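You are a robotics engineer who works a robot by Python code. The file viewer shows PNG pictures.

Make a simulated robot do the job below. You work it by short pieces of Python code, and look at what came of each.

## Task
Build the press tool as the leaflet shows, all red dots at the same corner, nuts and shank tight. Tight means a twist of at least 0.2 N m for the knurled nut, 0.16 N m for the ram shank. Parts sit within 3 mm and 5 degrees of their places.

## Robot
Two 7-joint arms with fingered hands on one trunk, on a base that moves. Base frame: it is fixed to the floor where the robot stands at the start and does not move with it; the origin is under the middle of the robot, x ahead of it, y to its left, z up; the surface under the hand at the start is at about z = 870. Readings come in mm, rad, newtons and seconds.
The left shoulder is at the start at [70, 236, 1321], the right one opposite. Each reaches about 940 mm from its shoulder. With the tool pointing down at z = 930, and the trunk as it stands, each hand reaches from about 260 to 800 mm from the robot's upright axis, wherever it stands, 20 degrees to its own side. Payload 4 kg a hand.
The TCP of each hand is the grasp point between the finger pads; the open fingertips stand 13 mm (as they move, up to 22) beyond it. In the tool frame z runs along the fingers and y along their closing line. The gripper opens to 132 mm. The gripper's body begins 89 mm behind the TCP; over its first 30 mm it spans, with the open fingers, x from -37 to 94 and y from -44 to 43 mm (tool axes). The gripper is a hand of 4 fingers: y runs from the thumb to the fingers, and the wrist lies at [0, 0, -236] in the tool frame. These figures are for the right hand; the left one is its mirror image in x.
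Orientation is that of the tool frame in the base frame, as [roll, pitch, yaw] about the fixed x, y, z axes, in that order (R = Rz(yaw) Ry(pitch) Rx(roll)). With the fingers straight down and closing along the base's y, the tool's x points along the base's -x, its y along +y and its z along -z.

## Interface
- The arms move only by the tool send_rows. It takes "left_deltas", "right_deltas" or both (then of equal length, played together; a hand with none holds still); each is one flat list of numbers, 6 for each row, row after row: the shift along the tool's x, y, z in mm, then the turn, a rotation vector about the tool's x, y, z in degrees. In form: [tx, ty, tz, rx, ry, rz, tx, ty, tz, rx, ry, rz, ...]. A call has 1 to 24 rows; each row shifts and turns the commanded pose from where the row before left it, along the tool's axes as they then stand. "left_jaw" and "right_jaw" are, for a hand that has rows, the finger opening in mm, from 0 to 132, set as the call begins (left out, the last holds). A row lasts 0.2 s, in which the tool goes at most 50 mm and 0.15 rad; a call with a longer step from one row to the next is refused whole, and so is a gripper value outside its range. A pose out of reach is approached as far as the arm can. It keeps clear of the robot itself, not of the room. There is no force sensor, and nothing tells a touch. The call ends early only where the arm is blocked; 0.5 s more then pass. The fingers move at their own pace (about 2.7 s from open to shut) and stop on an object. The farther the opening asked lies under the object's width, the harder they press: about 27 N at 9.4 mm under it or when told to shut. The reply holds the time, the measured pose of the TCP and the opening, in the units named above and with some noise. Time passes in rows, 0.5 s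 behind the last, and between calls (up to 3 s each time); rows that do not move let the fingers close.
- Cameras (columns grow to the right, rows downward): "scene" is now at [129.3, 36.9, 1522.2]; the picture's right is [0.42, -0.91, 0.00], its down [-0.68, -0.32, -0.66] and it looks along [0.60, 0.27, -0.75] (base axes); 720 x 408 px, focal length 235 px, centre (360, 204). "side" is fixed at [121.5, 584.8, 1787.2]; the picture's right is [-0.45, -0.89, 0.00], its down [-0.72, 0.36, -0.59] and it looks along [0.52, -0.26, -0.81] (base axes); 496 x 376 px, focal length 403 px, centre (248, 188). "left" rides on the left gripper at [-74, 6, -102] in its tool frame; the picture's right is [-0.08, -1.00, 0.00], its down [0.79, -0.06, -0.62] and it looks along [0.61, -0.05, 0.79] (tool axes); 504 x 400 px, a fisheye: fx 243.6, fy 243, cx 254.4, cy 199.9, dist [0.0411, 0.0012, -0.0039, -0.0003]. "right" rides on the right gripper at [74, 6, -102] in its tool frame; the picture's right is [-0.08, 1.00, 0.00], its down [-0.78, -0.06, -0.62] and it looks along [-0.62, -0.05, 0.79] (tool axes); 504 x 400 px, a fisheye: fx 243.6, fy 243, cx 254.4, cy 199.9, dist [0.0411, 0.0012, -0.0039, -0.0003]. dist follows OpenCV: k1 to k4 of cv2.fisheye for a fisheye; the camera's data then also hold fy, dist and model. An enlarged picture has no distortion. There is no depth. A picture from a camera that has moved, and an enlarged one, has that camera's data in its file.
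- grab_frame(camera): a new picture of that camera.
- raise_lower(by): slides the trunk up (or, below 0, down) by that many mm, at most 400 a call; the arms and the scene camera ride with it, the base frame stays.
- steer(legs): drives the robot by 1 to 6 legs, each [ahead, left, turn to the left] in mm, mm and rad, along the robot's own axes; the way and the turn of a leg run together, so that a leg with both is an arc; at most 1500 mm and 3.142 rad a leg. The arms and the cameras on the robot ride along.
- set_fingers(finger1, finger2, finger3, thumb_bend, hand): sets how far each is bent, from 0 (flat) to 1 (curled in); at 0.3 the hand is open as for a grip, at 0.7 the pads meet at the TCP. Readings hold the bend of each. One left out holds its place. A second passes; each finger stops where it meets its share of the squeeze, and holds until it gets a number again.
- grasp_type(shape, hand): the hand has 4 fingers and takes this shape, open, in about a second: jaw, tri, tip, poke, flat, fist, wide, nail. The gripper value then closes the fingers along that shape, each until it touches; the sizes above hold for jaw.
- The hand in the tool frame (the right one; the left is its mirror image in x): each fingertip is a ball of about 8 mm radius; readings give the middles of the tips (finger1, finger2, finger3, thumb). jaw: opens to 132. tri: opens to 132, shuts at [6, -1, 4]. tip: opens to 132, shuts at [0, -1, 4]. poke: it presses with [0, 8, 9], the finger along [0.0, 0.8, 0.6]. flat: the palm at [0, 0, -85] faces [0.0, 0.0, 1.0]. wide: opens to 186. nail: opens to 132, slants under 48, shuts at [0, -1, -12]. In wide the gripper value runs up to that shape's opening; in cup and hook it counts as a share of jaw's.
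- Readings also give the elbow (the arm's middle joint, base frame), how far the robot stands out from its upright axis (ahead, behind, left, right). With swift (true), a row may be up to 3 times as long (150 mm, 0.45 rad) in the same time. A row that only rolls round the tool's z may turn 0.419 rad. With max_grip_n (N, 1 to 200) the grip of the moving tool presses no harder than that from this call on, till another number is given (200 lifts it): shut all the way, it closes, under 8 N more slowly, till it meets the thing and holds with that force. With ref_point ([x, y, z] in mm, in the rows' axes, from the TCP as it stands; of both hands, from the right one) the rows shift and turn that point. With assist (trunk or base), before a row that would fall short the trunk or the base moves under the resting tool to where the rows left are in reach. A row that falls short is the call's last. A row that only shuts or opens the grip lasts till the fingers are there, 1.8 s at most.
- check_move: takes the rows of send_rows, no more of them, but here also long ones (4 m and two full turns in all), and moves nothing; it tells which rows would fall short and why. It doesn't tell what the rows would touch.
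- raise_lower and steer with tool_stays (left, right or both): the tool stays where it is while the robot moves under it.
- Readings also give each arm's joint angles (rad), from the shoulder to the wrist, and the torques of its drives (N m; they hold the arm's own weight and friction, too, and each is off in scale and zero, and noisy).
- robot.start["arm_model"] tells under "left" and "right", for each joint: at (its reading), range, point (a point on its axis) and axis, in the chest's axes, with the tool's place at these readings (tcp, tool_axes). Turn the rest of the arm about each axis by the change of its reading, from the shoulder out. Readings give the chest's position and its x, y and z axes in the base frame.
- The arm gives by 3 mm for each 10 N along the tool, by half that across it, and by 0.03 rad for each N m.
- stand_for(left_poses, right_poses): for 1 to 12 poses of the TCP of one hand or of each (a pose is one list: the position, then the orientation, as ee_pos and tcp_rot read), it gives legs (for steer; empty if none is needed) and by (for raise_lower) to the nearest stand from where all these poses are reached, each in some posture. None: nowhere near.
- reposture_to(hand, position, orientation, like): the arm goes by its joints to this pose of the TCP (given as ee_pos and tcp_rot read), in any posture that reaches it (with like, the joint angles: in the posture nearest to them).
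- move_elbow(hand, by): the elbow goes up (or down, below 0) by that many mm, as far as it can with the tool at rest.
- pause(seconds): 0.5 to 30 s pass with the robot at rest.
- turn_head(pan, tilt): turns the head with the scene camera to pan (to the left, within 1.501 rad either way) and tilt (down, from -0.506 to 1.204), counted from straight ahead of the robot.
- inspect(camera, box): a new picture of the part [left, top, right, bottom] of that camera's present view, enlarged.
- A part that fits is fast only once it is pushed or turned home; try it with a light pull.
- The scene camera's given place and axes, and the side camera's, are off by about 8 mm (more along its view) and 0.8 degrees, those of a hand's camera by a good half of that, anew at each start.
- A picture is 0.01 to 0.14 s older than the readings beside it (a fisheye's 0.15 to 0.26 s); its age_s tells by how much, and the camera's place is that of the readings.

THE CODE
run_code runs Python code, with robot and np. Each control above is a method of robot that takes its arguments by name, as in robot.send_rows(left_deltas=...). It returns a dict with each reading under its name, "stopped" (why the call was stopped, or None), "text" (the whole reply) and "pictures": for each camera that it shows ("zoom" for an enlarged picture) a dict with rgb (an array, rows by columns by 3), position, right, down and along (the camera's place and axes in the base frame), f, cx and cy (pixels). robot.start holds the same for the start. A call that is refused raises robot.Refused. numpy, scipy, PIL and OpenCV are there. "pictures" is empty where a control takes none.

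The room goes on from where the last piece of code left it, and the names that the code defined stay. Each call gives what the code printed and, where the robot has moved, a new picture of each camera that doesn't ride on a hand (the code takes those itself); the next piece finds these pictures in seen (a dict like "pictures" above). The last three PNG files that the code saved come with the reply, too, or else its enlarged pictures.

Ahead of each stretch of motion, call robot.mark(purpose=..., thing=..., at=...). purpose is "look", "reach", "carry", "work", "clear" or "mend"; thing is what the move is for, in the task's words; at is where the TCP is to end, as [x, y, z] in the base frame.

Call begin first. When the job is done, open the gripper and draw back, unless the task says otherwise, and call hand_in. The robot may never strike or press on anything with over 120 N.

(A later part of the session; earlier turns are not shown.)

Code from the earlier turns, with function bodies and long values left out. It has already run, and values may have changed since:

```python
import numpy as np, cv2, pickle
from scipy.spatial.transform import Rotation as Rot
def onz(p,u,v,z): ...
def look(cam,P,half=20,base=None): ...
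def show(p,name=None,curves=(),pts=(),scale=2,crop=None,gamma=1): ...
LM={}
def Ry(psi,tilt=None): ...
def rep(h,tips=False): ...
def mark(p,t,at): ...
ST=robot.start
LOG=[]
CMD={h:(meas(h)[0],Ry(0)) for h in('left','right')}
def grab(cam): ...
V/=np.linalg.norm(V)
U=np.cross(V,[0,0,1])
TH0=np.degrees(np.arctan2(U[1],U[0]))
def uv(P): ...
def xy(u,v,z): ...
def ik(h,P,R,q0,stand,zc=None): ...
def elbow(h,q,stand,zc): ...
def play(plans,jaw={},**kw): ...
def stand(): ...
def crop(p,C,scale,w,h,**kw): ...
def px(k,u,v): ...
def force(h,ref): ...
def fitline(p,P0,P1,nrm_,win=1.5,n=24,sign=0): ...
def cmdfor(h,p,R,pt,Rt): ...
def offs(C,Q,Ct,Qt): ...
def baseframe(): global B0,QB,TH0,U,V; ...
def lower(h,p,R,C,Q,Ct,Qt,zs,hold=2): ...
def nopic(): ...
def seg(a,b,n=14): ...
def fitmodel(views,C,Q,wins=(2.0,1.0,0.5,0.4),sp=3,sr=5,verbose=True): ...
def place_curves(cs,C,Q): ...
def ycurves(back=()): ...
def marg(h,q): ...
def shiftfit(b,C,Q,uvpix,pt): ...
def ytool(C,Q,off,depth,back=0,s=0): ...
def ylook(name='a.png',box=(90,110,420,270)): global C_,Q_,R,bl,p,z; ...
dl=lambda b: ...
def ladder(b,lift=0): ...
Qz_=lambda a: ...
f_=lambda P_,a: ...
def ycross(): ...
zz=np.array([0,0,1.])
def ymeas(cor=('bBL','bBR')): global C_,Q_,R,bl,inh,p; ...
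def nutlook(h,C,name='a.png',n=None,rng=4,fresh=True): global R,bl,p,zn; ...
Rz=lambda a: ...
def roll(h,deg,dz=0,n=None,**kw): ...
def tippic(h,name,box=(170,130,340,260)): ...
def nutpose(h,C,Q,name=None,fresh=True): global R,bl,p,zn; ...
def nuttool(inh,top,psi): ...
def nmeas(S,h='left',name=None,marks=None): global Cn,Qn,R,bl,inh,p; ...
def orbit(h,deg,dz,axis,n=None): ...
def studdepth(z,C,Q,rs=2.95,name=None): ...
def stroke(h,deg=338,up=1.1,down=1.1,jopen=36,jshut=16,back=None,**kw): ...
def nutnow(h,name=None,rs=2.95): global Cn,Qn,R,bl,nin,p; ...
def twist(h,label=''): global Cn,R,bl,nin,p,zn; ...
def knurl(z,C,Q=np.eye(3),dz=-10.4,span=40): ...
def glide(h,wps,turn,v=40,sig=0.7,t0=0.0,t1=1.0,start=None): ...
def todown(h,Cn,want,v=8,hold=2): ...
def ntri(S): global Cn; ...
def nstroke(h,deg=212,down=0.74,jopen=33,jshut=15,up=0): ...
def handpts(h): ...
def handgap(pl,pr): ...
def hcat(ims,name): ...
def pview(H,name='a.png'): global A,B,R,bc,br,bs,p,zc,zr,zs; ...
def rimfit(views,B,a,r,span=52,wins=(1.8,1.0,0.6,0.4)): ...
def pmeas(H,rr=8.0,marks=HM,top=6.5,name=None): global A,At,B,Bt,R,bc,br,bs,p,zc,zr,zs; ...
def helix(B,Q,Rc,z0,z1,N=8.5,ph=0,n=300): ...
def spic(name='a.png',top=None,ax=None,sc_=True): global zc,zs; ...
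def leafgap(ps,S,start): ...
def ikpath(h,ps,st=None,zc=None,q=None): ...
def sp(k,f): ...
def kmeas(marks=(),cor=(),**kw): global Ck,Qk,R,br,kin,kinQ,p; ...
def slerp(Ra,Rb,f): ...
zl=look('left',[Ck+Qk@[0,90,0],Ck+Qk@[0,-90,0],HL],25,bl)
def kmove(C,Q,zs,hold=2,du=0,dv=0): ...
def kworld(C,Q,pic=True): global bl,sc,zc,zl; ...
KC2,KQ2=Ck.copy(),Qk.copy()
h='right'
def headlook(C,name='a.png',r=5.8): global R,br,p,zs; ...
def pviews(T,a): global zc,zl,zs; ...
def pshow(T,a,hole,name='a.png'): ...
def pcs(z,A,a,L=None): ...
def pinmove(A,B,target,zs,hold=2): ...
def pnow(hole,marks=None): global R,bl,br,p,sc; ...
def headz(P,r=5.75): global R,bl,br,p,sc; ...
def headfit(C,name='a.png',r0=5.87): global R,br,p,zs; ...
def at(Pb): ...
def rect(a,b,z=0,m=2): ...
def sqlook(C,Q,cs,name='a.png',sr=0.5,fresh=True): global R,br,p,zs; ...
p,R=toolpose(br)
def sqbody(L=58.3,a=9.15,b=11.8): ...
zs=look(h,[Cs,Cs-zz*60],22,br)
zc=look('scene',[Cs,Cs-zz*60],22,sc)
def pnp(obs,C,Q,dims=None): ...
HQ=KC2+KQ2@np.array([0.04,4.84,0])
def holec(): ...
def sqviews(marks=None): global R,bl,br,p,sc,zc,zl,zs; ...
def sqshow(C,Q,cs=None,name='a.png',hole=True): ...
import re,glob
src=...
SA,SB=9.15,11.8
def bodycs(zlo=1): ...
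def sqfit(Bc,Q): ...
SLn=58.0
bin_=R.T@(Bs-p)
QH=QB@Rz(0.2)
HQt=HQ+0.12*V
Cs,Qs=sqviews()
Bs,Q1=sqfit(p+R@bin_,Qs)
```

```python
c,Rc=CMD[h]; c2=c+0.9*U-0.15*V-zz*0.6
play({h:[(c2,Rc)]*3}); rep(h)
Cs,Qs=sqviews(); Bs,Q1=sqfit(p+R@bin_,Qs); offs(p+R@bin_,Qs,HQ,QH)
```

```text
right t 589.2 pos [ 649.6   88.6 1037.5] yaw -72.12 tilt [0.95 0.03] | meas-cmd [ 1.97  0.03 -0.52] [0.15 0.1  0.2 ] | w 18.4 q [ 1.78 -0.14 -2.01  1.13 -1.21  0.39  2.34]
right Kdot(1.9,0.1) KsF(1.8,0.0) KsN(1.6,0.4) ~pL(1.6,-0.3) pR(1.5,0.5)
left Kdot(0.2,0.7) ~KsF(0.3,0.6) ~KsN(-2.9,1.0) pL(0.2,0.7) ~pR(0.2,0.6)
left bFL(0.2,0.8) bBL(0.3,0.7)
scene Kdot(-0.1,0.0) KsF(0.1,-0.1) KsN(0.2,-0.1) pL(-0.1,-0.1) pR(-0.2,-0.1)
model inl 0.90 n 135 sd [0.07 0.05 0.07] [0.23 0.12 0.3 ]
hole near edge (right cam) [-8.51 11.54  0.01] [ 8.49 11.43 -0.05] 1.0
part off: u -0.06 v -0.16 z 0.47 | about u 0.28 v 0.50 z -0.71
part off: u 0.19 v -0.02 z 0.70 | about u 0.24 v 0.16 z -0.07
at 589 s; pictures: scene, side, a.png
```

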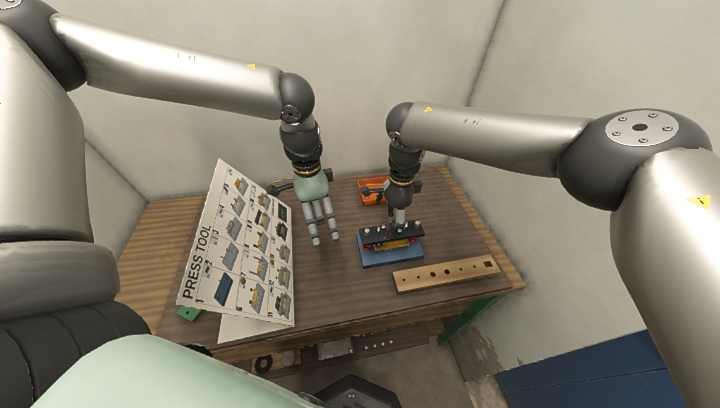

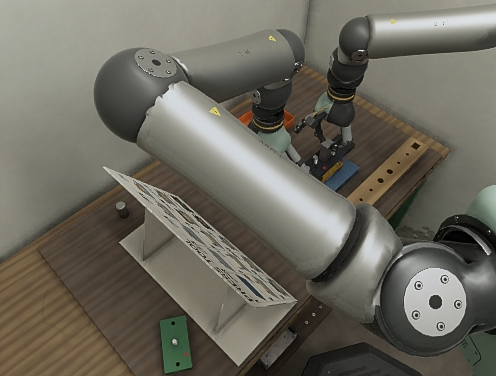

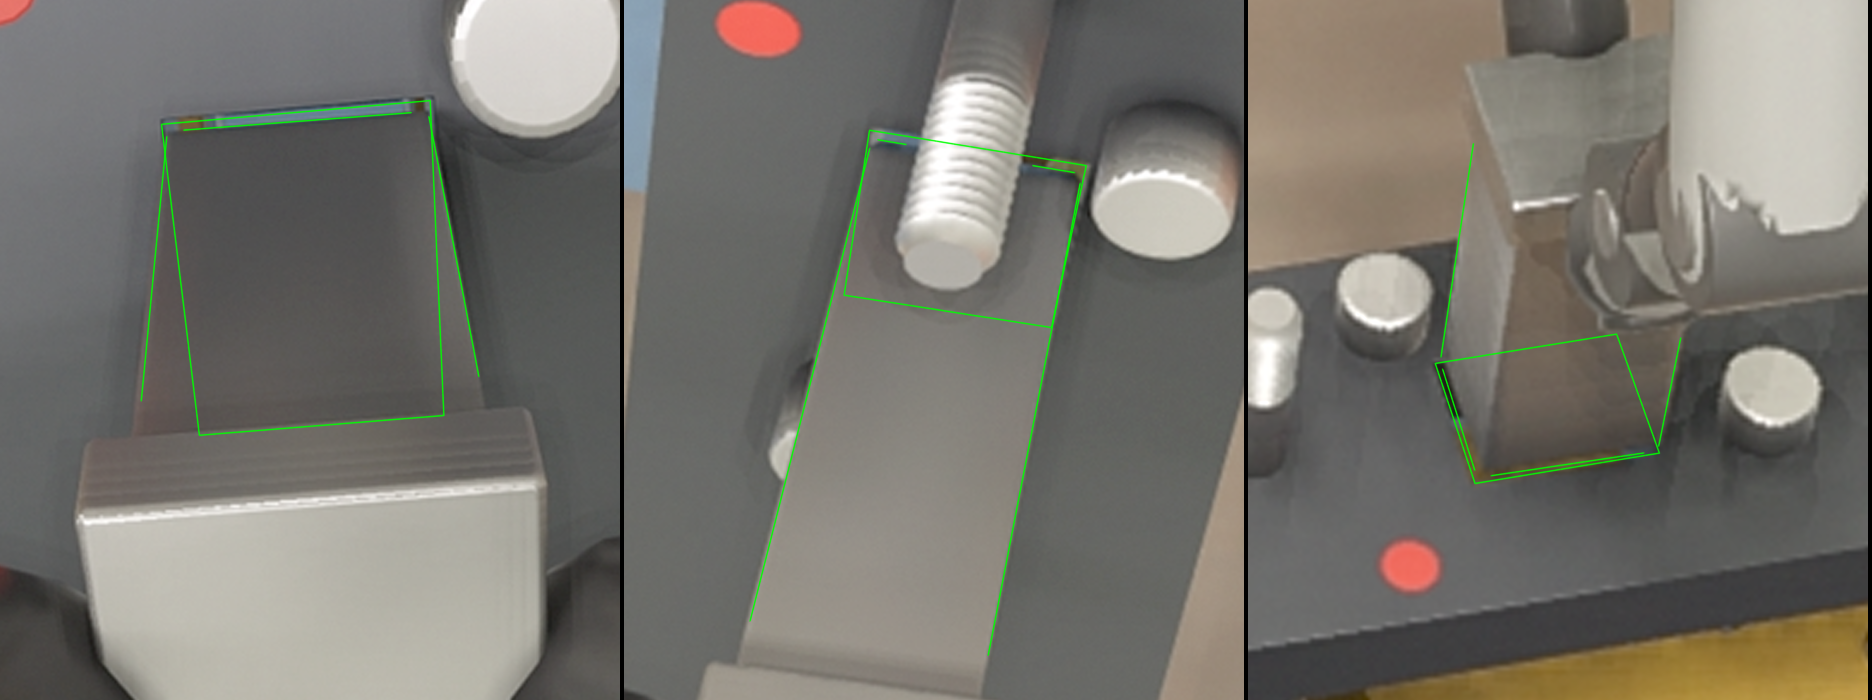

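```python
c,Rc=CMD[h]; c2=c+0.22*V-0.05*U; ref=LOG[-1]
play({h:[(c2-zz*k,Rc) for k in (0.2,0.9,1.8,2.6,2.6,2.6)]}); rep(h); print(force(h,ref))
Cs,Qs=sqviews(); offs(p+R@bin_,Qs,HQ,QH); sqshow(Cs,Qs)
```

```text
right t 590.5 pos [ 647.3   88.4 1035.9] yaw -72.06 tilt [1.06 0.07] | meas-cmd [-0.21 -0.36  0.48] [0.26 0.13 0.26] | w 18.4 q [ 1.77 -0.14 -2.01  1.13 -1.21  0.38  2.34]
[-0.42 -0.92  0.44]
right Kdot(-0.6,0.0) KsF(-0.6,0.1) KsN(-0.4,-0.3) ~pL(-1.0,0.1) pR(-0.3,-0.5)
left Kdot(-0.0,0.1) ~KsF(-0.1,0.2) ~KsN(1.7,2.7) pL(-0.0,0.1) pR(-0.1,0.6)
left bFL(-0.1,0.1) bBL(0.0,0.1)
scene Kdot(-0.2,0.5) KsF(-0.1,0.5) KsN(0.0,0.6) pL(-0.2,0.4) pR(-0.3,0.4)
part off: u -0.09 v -0.49 z -2.05 | about u 0.29 v 0.22 z -0.07
at 591 s; pictures: scene, side, a.png
```

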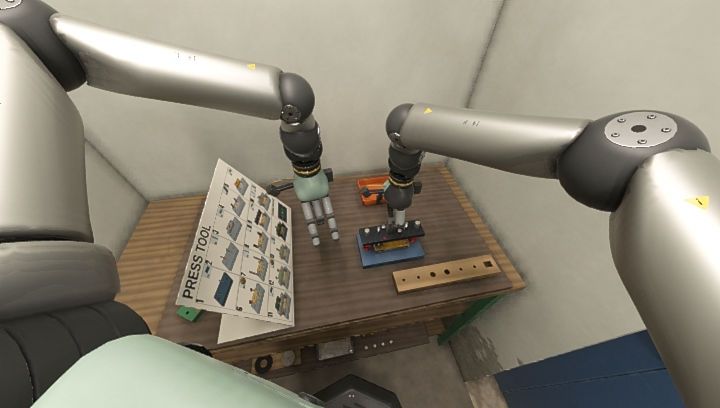

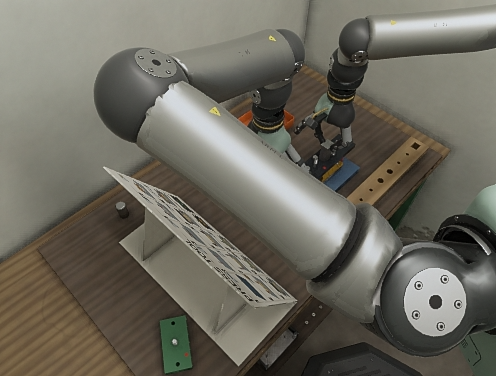

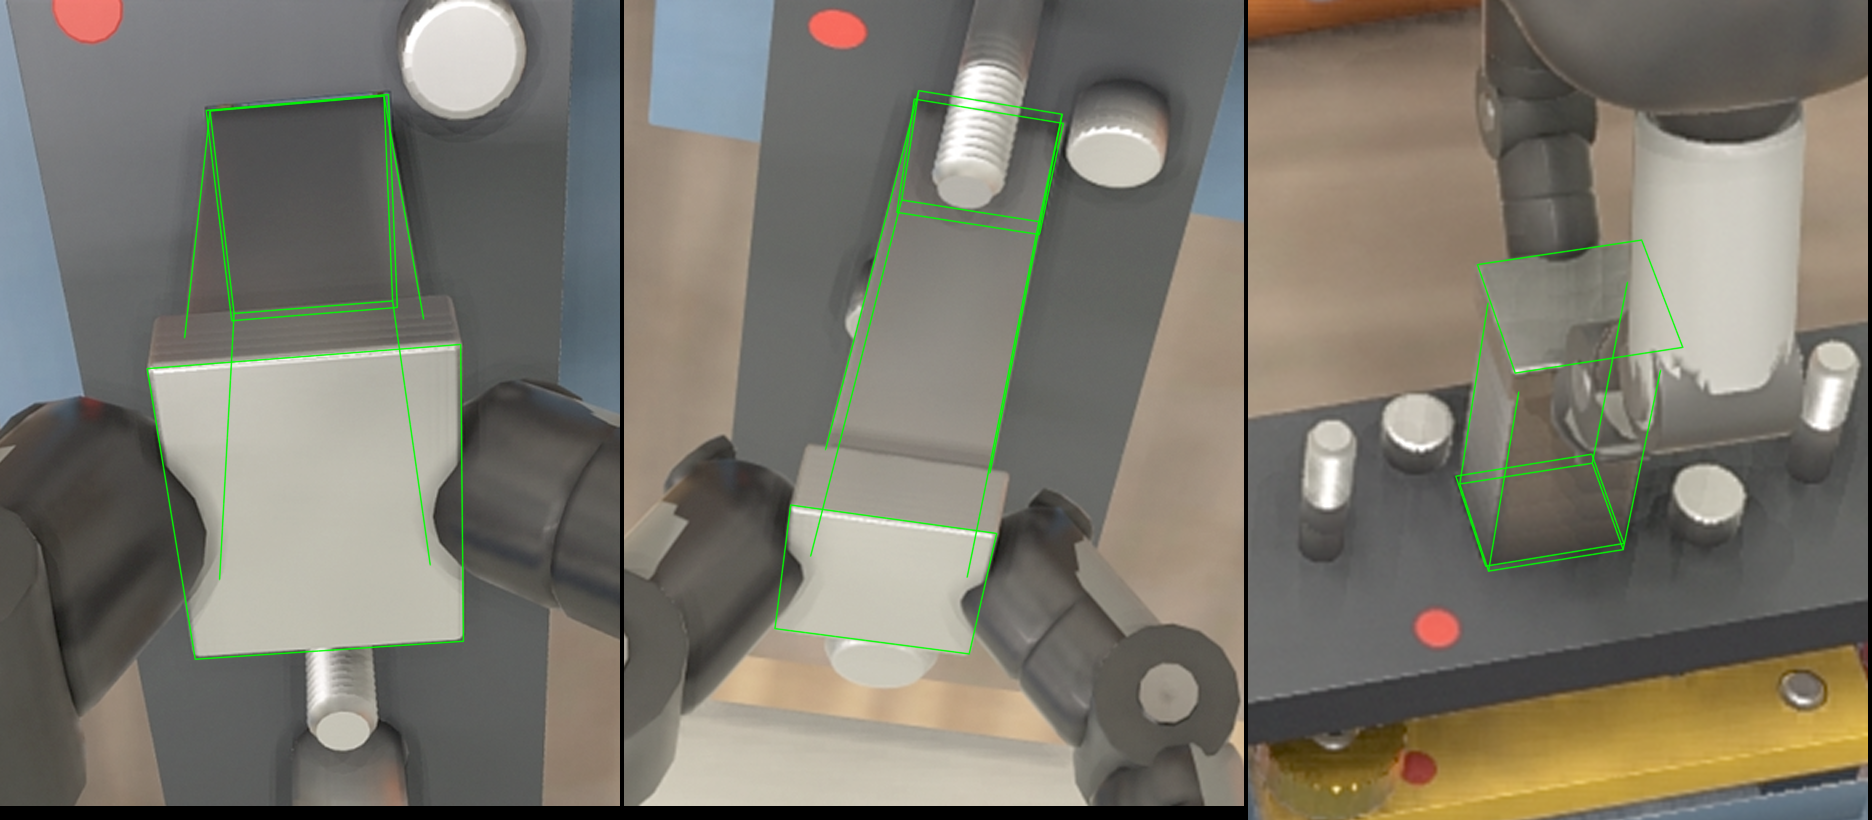

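```python
c,Rc=CMD[h]; c2=c+0.35*V; ref=LOG[-1]
mark('carry','square punch',xy(1.4,4.7,993.5))
play({h:[(c2-zz*k,Rc) for k in (2.5,7,13,20,27,33,37.5,39.5,39.5,39.5)]}); rep(h); print(force(h,ref))
Cs,Qs=sqviews(); offs(p+R@bin_,Qs,HQ,QH); offs(Cs,Qs,HQ,QH); sqshow(Cs,Qs,rect(11.15,13.8,0,0)+rect(11.15,13.8,-8,0))
```

```text
right t 592.6 pos [648.8  89.1 995.9] yaw -72.06 tilt [1.06 0.07] | meas-cmd [ 1.4   0.   -0.02] [0.26 0.13 0.26] | w 17.6 q [ 1.7  -0.16 -2.04  1.08 -1.17  0.34  2.33]
[0.34 1.21 1.  ]
right Kdot(0.8,0.2) KsF(0.9,0.2) KsN(1.0,0.1) ~pR(0.8,0.5)
left Kdot(-0.3,1.2) KsF(-0.3,1.3) KsN(-0.3,1.5) pL(-0.5,1.0) ~pR(-0.7,2.3)
left bFL(-0.7,1.0) bBL(-0.7,0.9)
scene Kdot(0.2,0.4) KsF(0.2,0.4) KsN(0.4,0.5) pL(0.0,0.3) pR(0.2,0.6)
part off: u 0.31 v 0.14 z -41.60 | about u 0.30 v 0.14 z -0.06
part off: u 0.45 v -0.16 z 16.40 | about u 0.30 v 0.14 z -0.06
at 593 s; pictures: scene, side, a.png
```

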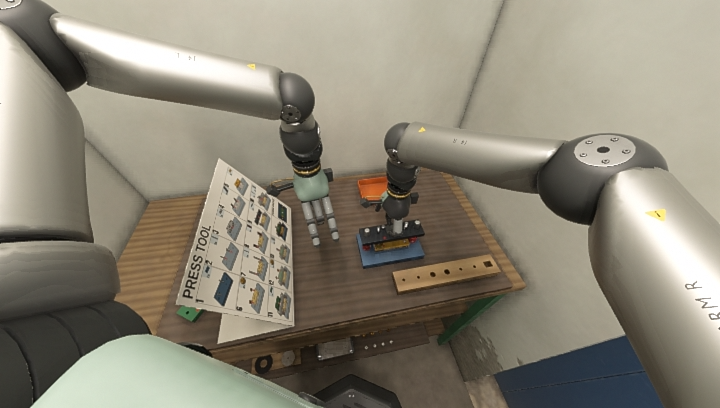

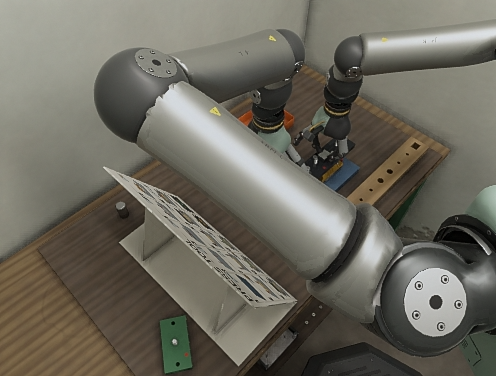

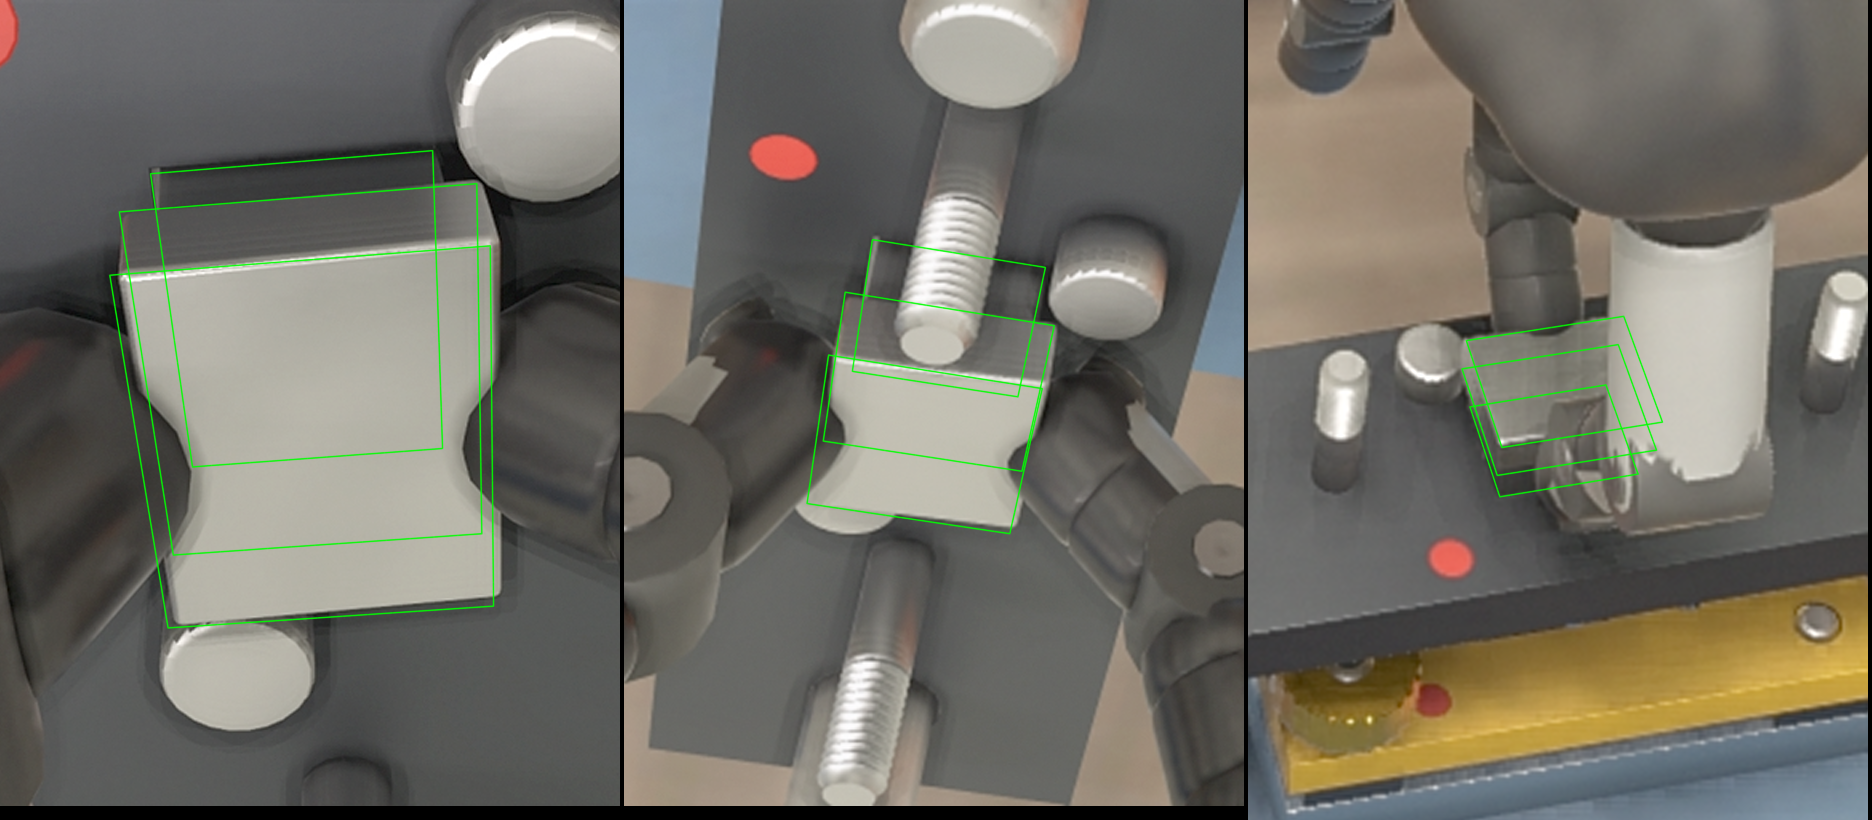

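```python
HC=[seg([-9,13.8,-8],[9,13.8,-8]),seg([-9,-13.6,0],[9,-13.6,0]),seg([-9,13.6,-.2],[9,13.6,-.2]),seg([11.2,7,-0.4],[11.2,12.5,-0.4],8),seg([-11.2,7,-0.4],[-11.2,12.5,-0.4],8),seg([11.2,-12.5,-0.4],[11.2,-8,-0.4],6),seg([-11.2,-12.5,-0.4],[-11.2,-10,-0.4],5)]
def headsq(C,Q,pic=True):
    C1,Q1=fitmodel([(zs,HC),(zl,HC[:5])],C,Q,sp=1.0,sr=0.4,wins=(0.8,0.5,0.35,0.3)); offs(C1,Q1,HQ,QH)
    if pic: hcat([crop(z,C1,s,620,700,gamma=0.7,curves=place_curves(HC,C1,Q1)+holec()) for z,s in((zs,1.6),(zl,2.0))],'a.png')
    return C1,Q1
C1,Q1=headsq(Cs+0.45*U+0.2*V,Qs,False)
c,Rc=CMD[h]; d=(C1-HQ); c2=c-(d@U)*U-(d@V-0.15)*V-zz*0.6
play({h:[(c2,Rc)]*3}); rep(h)
Cs,Qs=sqviews(); C1,Q1=headsq(Cs+0.3*U+0.2*V,Qs)
```

```text
model inl 0.90 n 124 sd [0.03 0.07 0.06] [0.15 0.28 0.12]
part off: u 1.02 v -0.11 z 16.12 | about u 0.39 v 2.17 z -0.09
right t 593.3 pos [648.2  89.9 994.7] yaw -72.12 tilt [ 1.01 -0.13] | meas-cmd [ 1.84  0.87 -0.62] [ 0.2  -0.07  0.2 ] | w 17.6 q [ 1.7  -0.16 -2.04  1.09 -1.17  0.34  2.33]
right Kdot(0.6,1.1) KsF(0.5,1.1) KsN(0.3,1.9) ~pR(0.2,2.4)
left Kdot(0.3,0.7) KsF(0.3,0.6) KsN(0.1,0.9) pL(0.1,0.5) ~pR(0.0,1.4)
left bFL(0.1,0.6) bBL(0.2,0.5)
scene Kdot(-0.0,0.4) KsF(0.1,0.5) KsN(0.2,0.4) pL(-0.1,0.3) pR(0.1,0.4)
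model inl 0.91 n 126 sd [0.03 0.07 0.07] [0.14 0.26 0.13]
part off: u 0.93 v 0.25 z 15.99 | about u 0.01 v 1.58 z -0.08
at 593 s; pictures: scene, side, a.png
```

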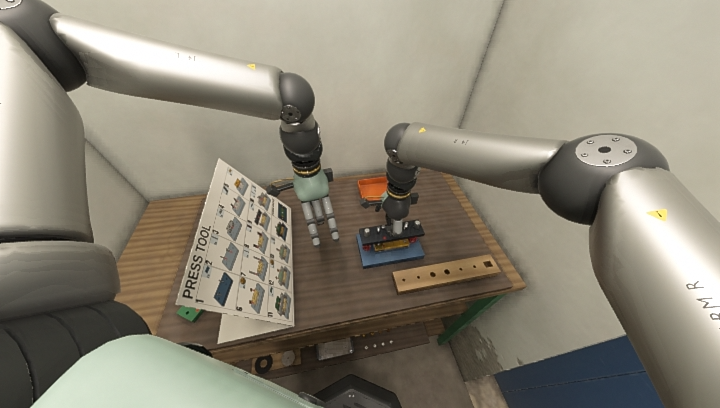

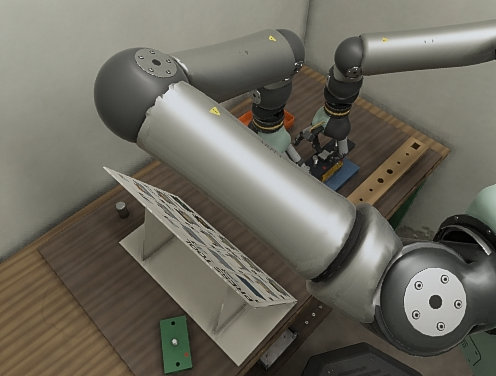

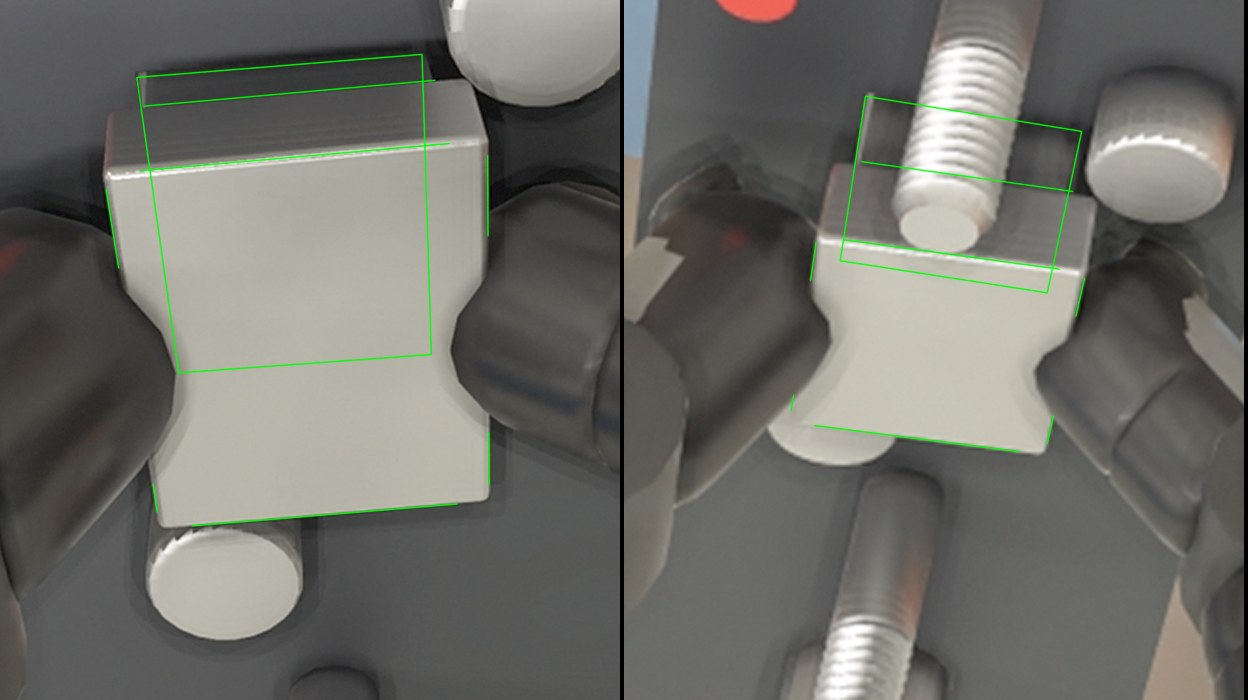

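```python
c,Rc=CMD[h]; D=Rot.from_rotvec(np.radians(-1.9)*V).as_matrix(); piv=HQ-zz*7
pc,Rn=cmdfor(h,p,R,piv+D@(p-piv)-0.45*U,D@R); ref=LOG[-1]
play({h:[(pc,Rn)]*4},{h:0},max_grip_n=9); rep(h,True); print(force(h,ref))
Cs,Qs=sqviews(); C1,Q1=headsq(np.r_[(HQ+0.2*U+0.2*V)[:2],HQ[2]+16],QH)
```

```text
right t 594.4 pos [646.4  89.4 996.1] yaw -72.04 tilt [ 1.64 -1.91] | meas-cmd [1.17 0.73 0.73] [ 0.24 -0.05  0.29] | w 17.3 q [ 1.7  -0.12 -2.02  1.16 -1.15  0.28  2.37]
  tips [[22.7, 78.1, 3.3], [0.2, 15.9, 5.0], [-23.6, 77.4, 4.0], [-0.6, -18.6, 2.9]] bend [0.26, 0.65, 0.27, 0.64]
[-0.59  0.76  0.31]
right Kdot(-0.1,-0.0) KsF(0.0,0.1) KsN(0.4,-1.1) ~pR(0.5,-1.2)
left Kdot(-0.1,0.4) KsF(-0.0,0.3) KsN(-0.2,0.6) pL(0.1,0.2) ~pR(-0.5,1.1)
left bFL(0.0,0.4) bBL(0.2,0.3)
scene Kdot(-0.2,-0.1) KsF(-0.2,0.1) KsN(-0.2,-0.1) pL(-0.1,-0.1) ~pR(-0.3,-0.0)
model inl 0.94 n 124 sd [0.03 0.05 0.05] [0.11 0.21 0.13]
part off: u -0.12 v 0.56 z 15.46 | about u 0.16 v -0.04 z -0.02
at 594 s; pictures: scene, side, a.png
```

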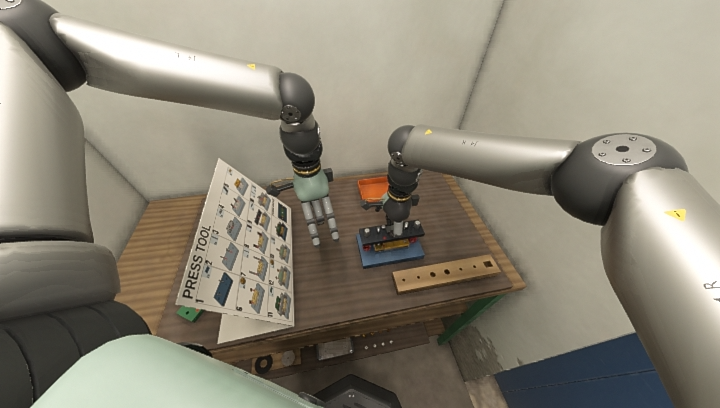

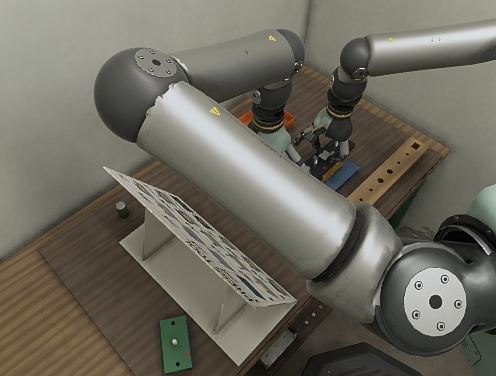

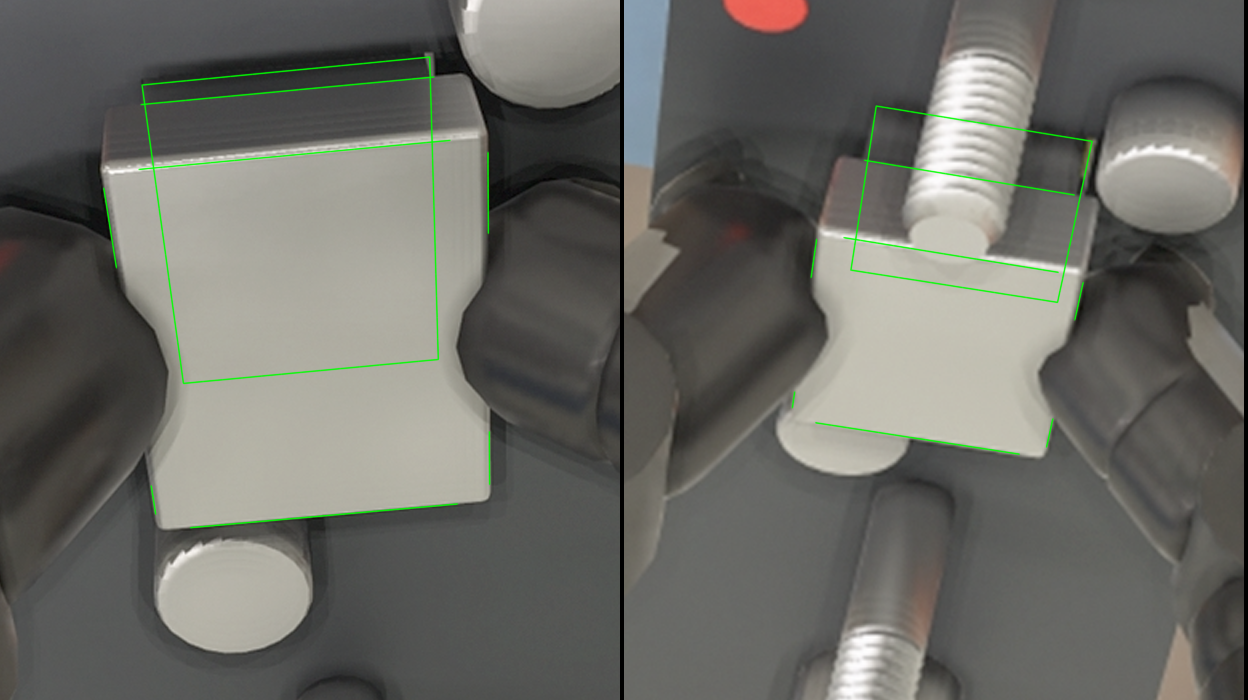

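```python
c,Rc=CMD[h]; c2=c-0.15*V; ref=LOG[-1]
play({h:[(c2-zz*k,Rc) for k in (0.8,1.6,2.2,2.2)]}); rep(h); print(force(h,ref))
mark('clear','square punch',xy(0,5,1040))
c,Rc=CMD[h]; play({h:[(c+zz*0.4,Rc)]*2+[(c+zz*3,Rc),(c+zz*8,Rc),(c+zz*10,Rc)]},{h:36}); rep(h,True)
Cs,Qs=sqviews(); Cq=np.r_[(HQ+0.2*V)[:2],HQ[2]+8]
hcat([crop(z,Cq,s,620,700,gamma=0.7,curves=place_curves(rect(11.15,13.8,0,0),Cq,QH)) for z,s in((zs,1.6),(zl,2.0),(zc,3))],'a.png')
```

```text
right t 595.4 pos [646.5  89.2 993.1] yaw -72.04 tilt [ 1.64 -1.91] | meas-cmd [ 1.22  0.68 -0.07] [ 0.24 -0.05  0.29] | w 17.3 q [ 1.7  -0.12 -2.02  1.16 -1.15  0.27  2.37]
[ 0.25 -0.54 -0.2 ]
right t 598.1 pos [ 645.3   88.2 1001.7] yaw -72.21 tilt [ 1.58 -1.93] | meas-cmd [ 0.02 -0.32 -1.47] [ 0.19 -0.06  0.12] | w 36.3 q [ 1.72 -0.12 -2.03  1.18 -1.13  0.3   2.38]
  tips [[22.6, 96.5, -8.1], [-0.3, 25.0, 5.0], [-22.6, 102.0, -11.3], [-0.7, -26.5, 3.4]] bend [0.05, 0.59, 0.01, 0.59]
right Kdot(-0.3,-0.6) KsF(-0.4,-0.7) KsN(-0.5,-0.3) ~pR(-0.6,0.1)
left Kdot(-0.0,-0.2) KsF(-0.2,-0.1) KsN(-0.1,-0.1) pL(0.1,0.0) ~pR(-0.2,0.6)
left bFL(0.0,0.0) bBL(0.1,0.1)
scene Kdot(-0.3,0.4) KsF(-0.3,0.5) KsN(-0.0,0.3) pL(-0.1,0.4) pR(-0.1,0.4)
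at 598 s; pictures: scene, side, a.png
```

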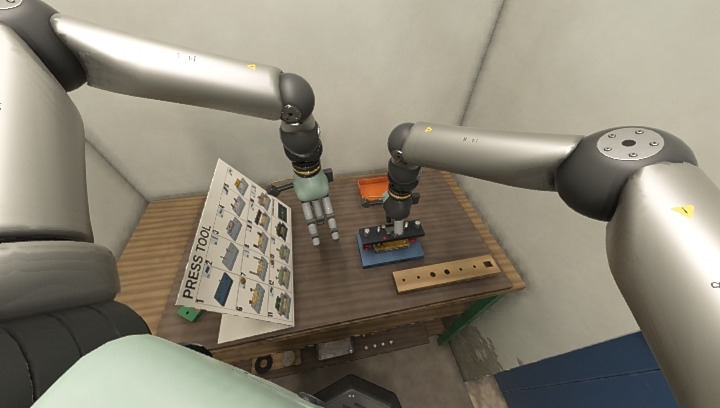

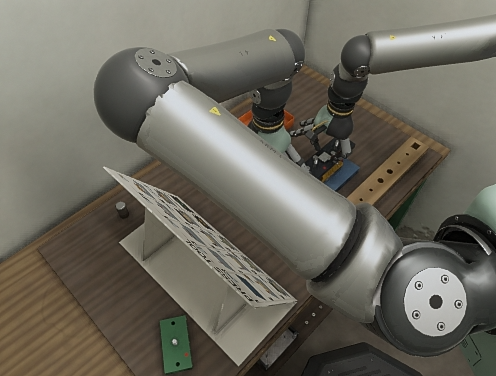

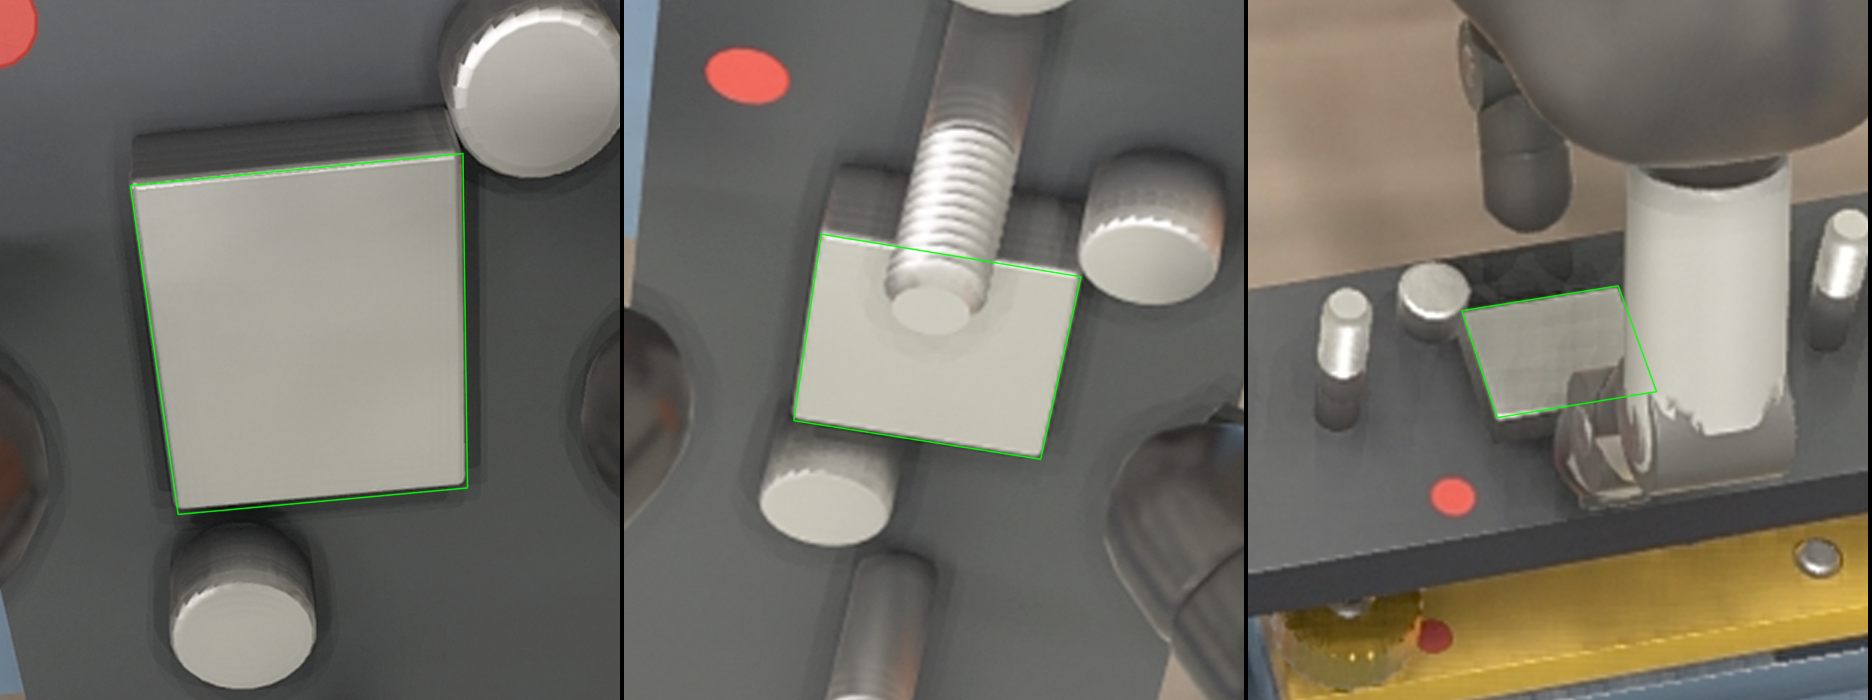

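```python
sd=grab('side'); GC=(LM['g1']+LM['g2'])/2
zg=look('side',[LM['g1'],LM['g2']],30,sd); show(zg,'a.png',scale=2,gamma=0.8,pts=[LM[n] for n in('g1','g2','gdot','gs','gc1','gc2')])
zk=look('side',LM['shank'],30,sd); show(zk,'b.png',scale=2,gamma=0.7,pts=[LM['shank']])
sc=grab('scene'); zg2=look('scene',[LM['g1'],LM['g2']],30,sc); show(zg2,'c.png',scale=2,gamma=0.7,pts=[LM[n] for n in('g1','g2','gdot','gs','gc1','gc2')])
print({n:uv(LM[n]).round(1).tolist() for n in ('N1','N4','shank','gs','gc2b')}); print(ST['robot stands out'] if 'robot stands out' in ST else [k for k in ST])
```

```text
{'N1': [321.3, 213.4, 898.3], 'N4': [322.7, 394.8, 898.3], 'shank': [317.7, 449.0, 890.0], 'gs': [-66.3, 570.0, 913.1], 'gc2b': [-127.9, 575.9, 885.5]}
['stopped', 'text', 'time_s', 'left_ee_pos', 'left_tcp_rot', 'left_gripper_width', 'left_shape', 'left_bend', 'left_fingertips', 'left_joint angles', 'left_joint torques', 'left_elbow', 'right_ee_pos', 'right_tcp_rot', 'right_gripper_width', 'right_shape', 'right_bend', 'right_fingertips', 'right_joint angles', 'right_joint torques', 'right_elbow', "right joints allow a turn about the tool's z of", 'trunk travel left (down, up)', 'robot x, y, heading', 'stands out', 'chest position', 'chest axes', 'head pan, tilt', 'pictures', 'short']
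at 598 s; pictures: a.png, b.png, c.png
```

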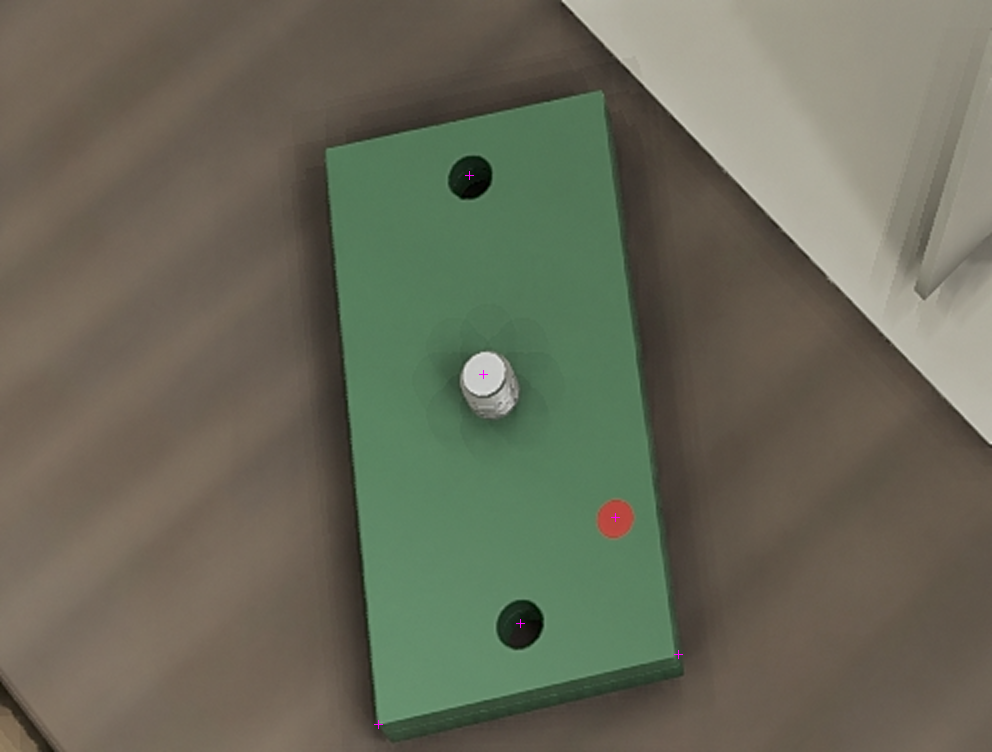

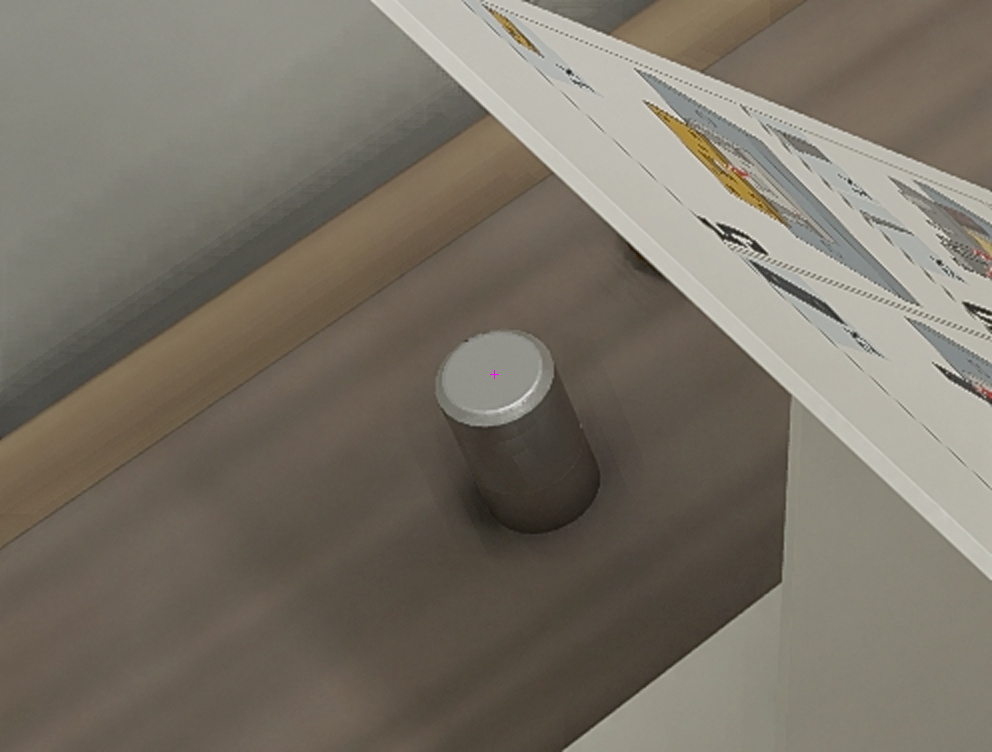

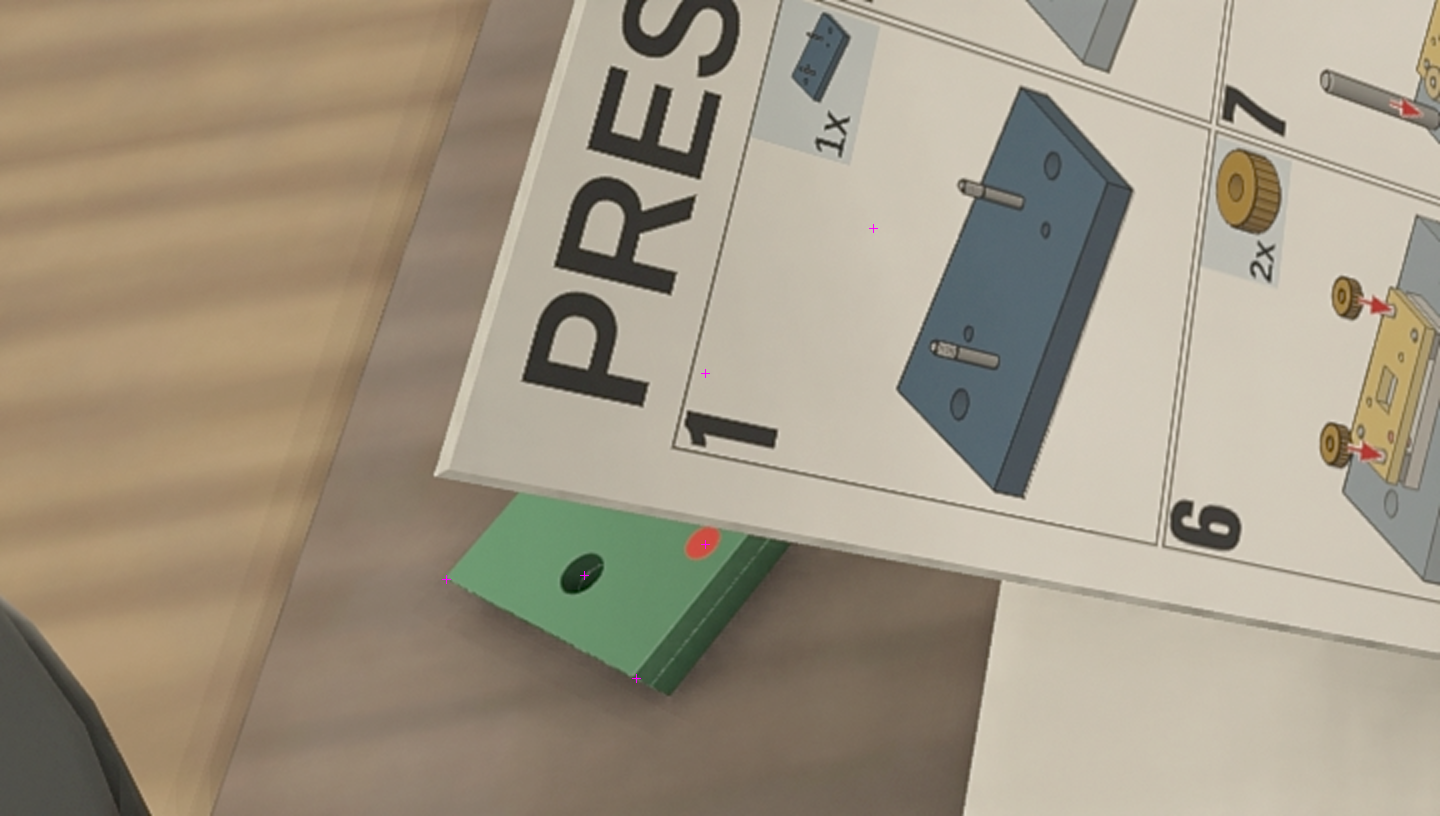

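```python
print(ST['trunk travel left (down, up)'],ST['stands out'],ST['chest position'],stand())
gy=LM['g1']-LM['g2']; gy[2]=0; print(np.linalg.norm(gy)); gy/=np.linalg.norm(gy); GQ=np.stack([np.cross(gy,zz),gy,zz],1); GC=(LM['g1']+LM['g2'])/2
print(np.degrees(np.arctan2(gy@V,gy@U)),{n:((LM[n]-GC)@GQ).round(2).tolist() for n in('g1','g2','gdot','gs','gc1','gc2')})
wp=[(22,215,1090,100),(150,330,1170,130),(190,430,1200,148),(195,520,1200,148),(170,580,1140,148),(60,590,1040,148),(-66,570,965,148),(-66,570,901,148)]
for st,zc_ in [(stand(),1368),(stand(),1440),(np.array([-528,215,-50.]),1368),(np.array([-528,215,-50.]),1440)]:
    print(st,zc_); q=np.array(ST['left_joint angles'])
    for u_,v_,z_,ps_ in wp:
        q,e=ik('left',xy(u_,v_,z_),Ry(TH0+ps_),q,st,zc_); print('   ',(u_,v_,z_),q.round(2),'miss %.0f'%e,elbow('left',q,st,zc_).round())
nopic()
```

```text
[-845.0, 95.0] [680.0, 288.0, 550.0, 299.0] [77.0, 135.9, 1368.5] [-526.49  226.55  -30.3 ]
86.2349399210572
147.7167734123731 {'g1': [0.0, 43.12, 0.01], 'g2': [-0.0, -43.12, -0.01], 'gdot': [-19.94, 28.1, 0.02], 'gs': [0.36, -0.04, 12.9], 'gc1': [27.97, 55.05, 0.0], 'gc2': [-28.25, 55.1, 0.01]}
[-526.49  226.55  -30.3 ] 1368
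    (22, 215, 1090) [ 2.16  0.8  -2.26  2.   -1.18  0.26  0.25] miss 0 [ -36.  480. 1496.]
    (150, 330, 1170) [ 2.31  0.92 -2.37  1.57 -1.41  0.43  0.17] miss 0 [ -59.  528. 1506.]
    (190, 430, 1200) [ 2.44  0.98 -2.55  1.37 -1.45  0.47  0.17] miss 8 [ -76.  557. 1511.]
    (195, 520, 1200) [ 2.47  1.14 -2.55  1.25 -1.45  0.36 -0.05] miss 40 [ -89.  599. 1478.]
    (170, 580, 1140) [ 2.4   1.26 -2.55  1.2  -1.45  0.28 -0.19] miss 38 [ -98.  625. 1440.]
    (60, 590, 1040) [ 2.34  1.52 -2.55  1.51 -1.45  0.08 -0.05] miss 55 [-138.  672. 1373.]
    (-66, 570, 965) [ 1.84  2.03 -2.04  2.14 -1.45 -0.22  0.1 ] miss 0 [-290.  735. 1319.]
    (-66, 570, 901) [ 1.85  1.98 -2.28  2.04 -1.21 -0.3   0.02] miss 0 [-274.  731. 1316.]
[-526.49  226.55  -30.3 ] 1440
    (22, 215, 1090) [ 2.01  0.77 -2.3   1.97 -1.07  0.13  0.24] miss 0 [ -21.  465. 1533.]
    (150, 330, 1170) [ 2.18  0.95 -2.37  1.6  -1.28  0.33  0.22] miss 0 [ -46.  530. 1547.]
    (190, 430, 1200) [ 2.27  1.05 -2.44  1.38 -1.4   0.37  0.19] miss 0 [ -63.  564. 1544.]
    (195, 520, 1200) [ 2.35  1.15 -2.54  1.26 -1.45  0.35 -0.05] miss 0 [ -81.  597. 1532.]
    (170, 580, 1140) [ 2.35  1.34 -2.55  1.29 -1.42  0.21 -0.15] miss 0 [-106.  640. 1489.]
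    (60, 590, 1040) [ 2.25  1.77 -2.38  1.67 -1.45 -0.13 -0.08] miss 0 [-194.  703. 1393.]
    (-66, 570, 965) [ 2.1   2.08 -2.41  2.   -1.35 -0.37 -0.04] miss 0 [-292.  725. 1343.]
    (-66, 570, 901) [ 1.77  1.78 -2.55  1.9  -0.83 -0.27  0.01] miss 0 [-219.  716. 1403.]
[-528.  215.  -50.] 1368
    (22, 215, 1090) [ 2.51  1.32 -2.55  2.21 -1.45  0.14  0.26] miss 22 [   2.  465. 1434.]
    (150, 330, 1170) [ 2.45  1.33 -2.55  1.45 -1.45  0.26  0.04] miss 121 [   5.  463. 1428.]
    (190, 430, 1200) [ 2.34  1.32 -2.55  0.85 -1.45  0.36 -0.21] miss 156 [  10.  455. 1421.]
    (195, 520, 1200) [ 2.01  1.27 -2.55  0.25 -1.45  0.66 -0.7 ] miss 156 [  22.  433. 1394.]
    (170, 580, 1140) [ 1.24  1.38 -2.55  0.05 -1.45  1.54 -0.95] miss 114 [  -1.  478. 1317.]
    (60, 590, 1040) [ 1.28  1.5  -2.55  0.42 -1.45  1.36 -0.96] miss 117 [ -18.  509. 1331.]
    (-66, 570, 965) [ 1.31  2.5  -1.91  2.12 -1.04 -0.07 -0.12] miss 0 [-291.  657. 1424.]
    (-66, 570, 901) [ 1.42  2.42 -2.13  2.01 -0.92 -0.16 -0.18] miss 0 [-271.  660. 1387.]
[-528.  215.  -50.] 1440
    (22, 215, 1090) [ 2.17  1.48 -2.34  2.2  -1.41 -0.05  0.17] miss 0 [  -5.  491. 1452.]
    (150, 330, 1170) [ 2.38  1.41 -2.55  1.51 -1.45  0.18  0.05] miss 76 [   1.  478. 1476.]
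    (190, 430, 1200) [ 2.26  1.37 -2.55  0.94 -1.45  0.35 -0.17] miss 111 [   7.  467. 1474.]
    (195, 520, 1200) [ 1.93  1.33 -2.55  0.39 -1.45  0.71 -0.64] miss 111 [  17.  448. 1451.]
    (170, 580, 1140) [ 1.16  1.29 -2.55  0.05 -1.45  1.48 -0.87] miss 73 [   7.  454. 1371.]
    (60, 590, 1040) [ 1.31  2.2  -1.81  1.72 -1.1   0.09 -0.17] miss 0 [-189.  640. 1479.]
    (-66, 570, 965) [ 1.4   2.4  -2.16  2.   -0.87 -0.16 -0.18] miss 0 [-262.  659. 1461.]
    (-66, 570, 901) [ 1.56  2.32 -2.39  1.86 -0.76 -0.2  -0.24] miss 0 [-242.  656. 1419.]
at 598 s; pictures: n.png
```

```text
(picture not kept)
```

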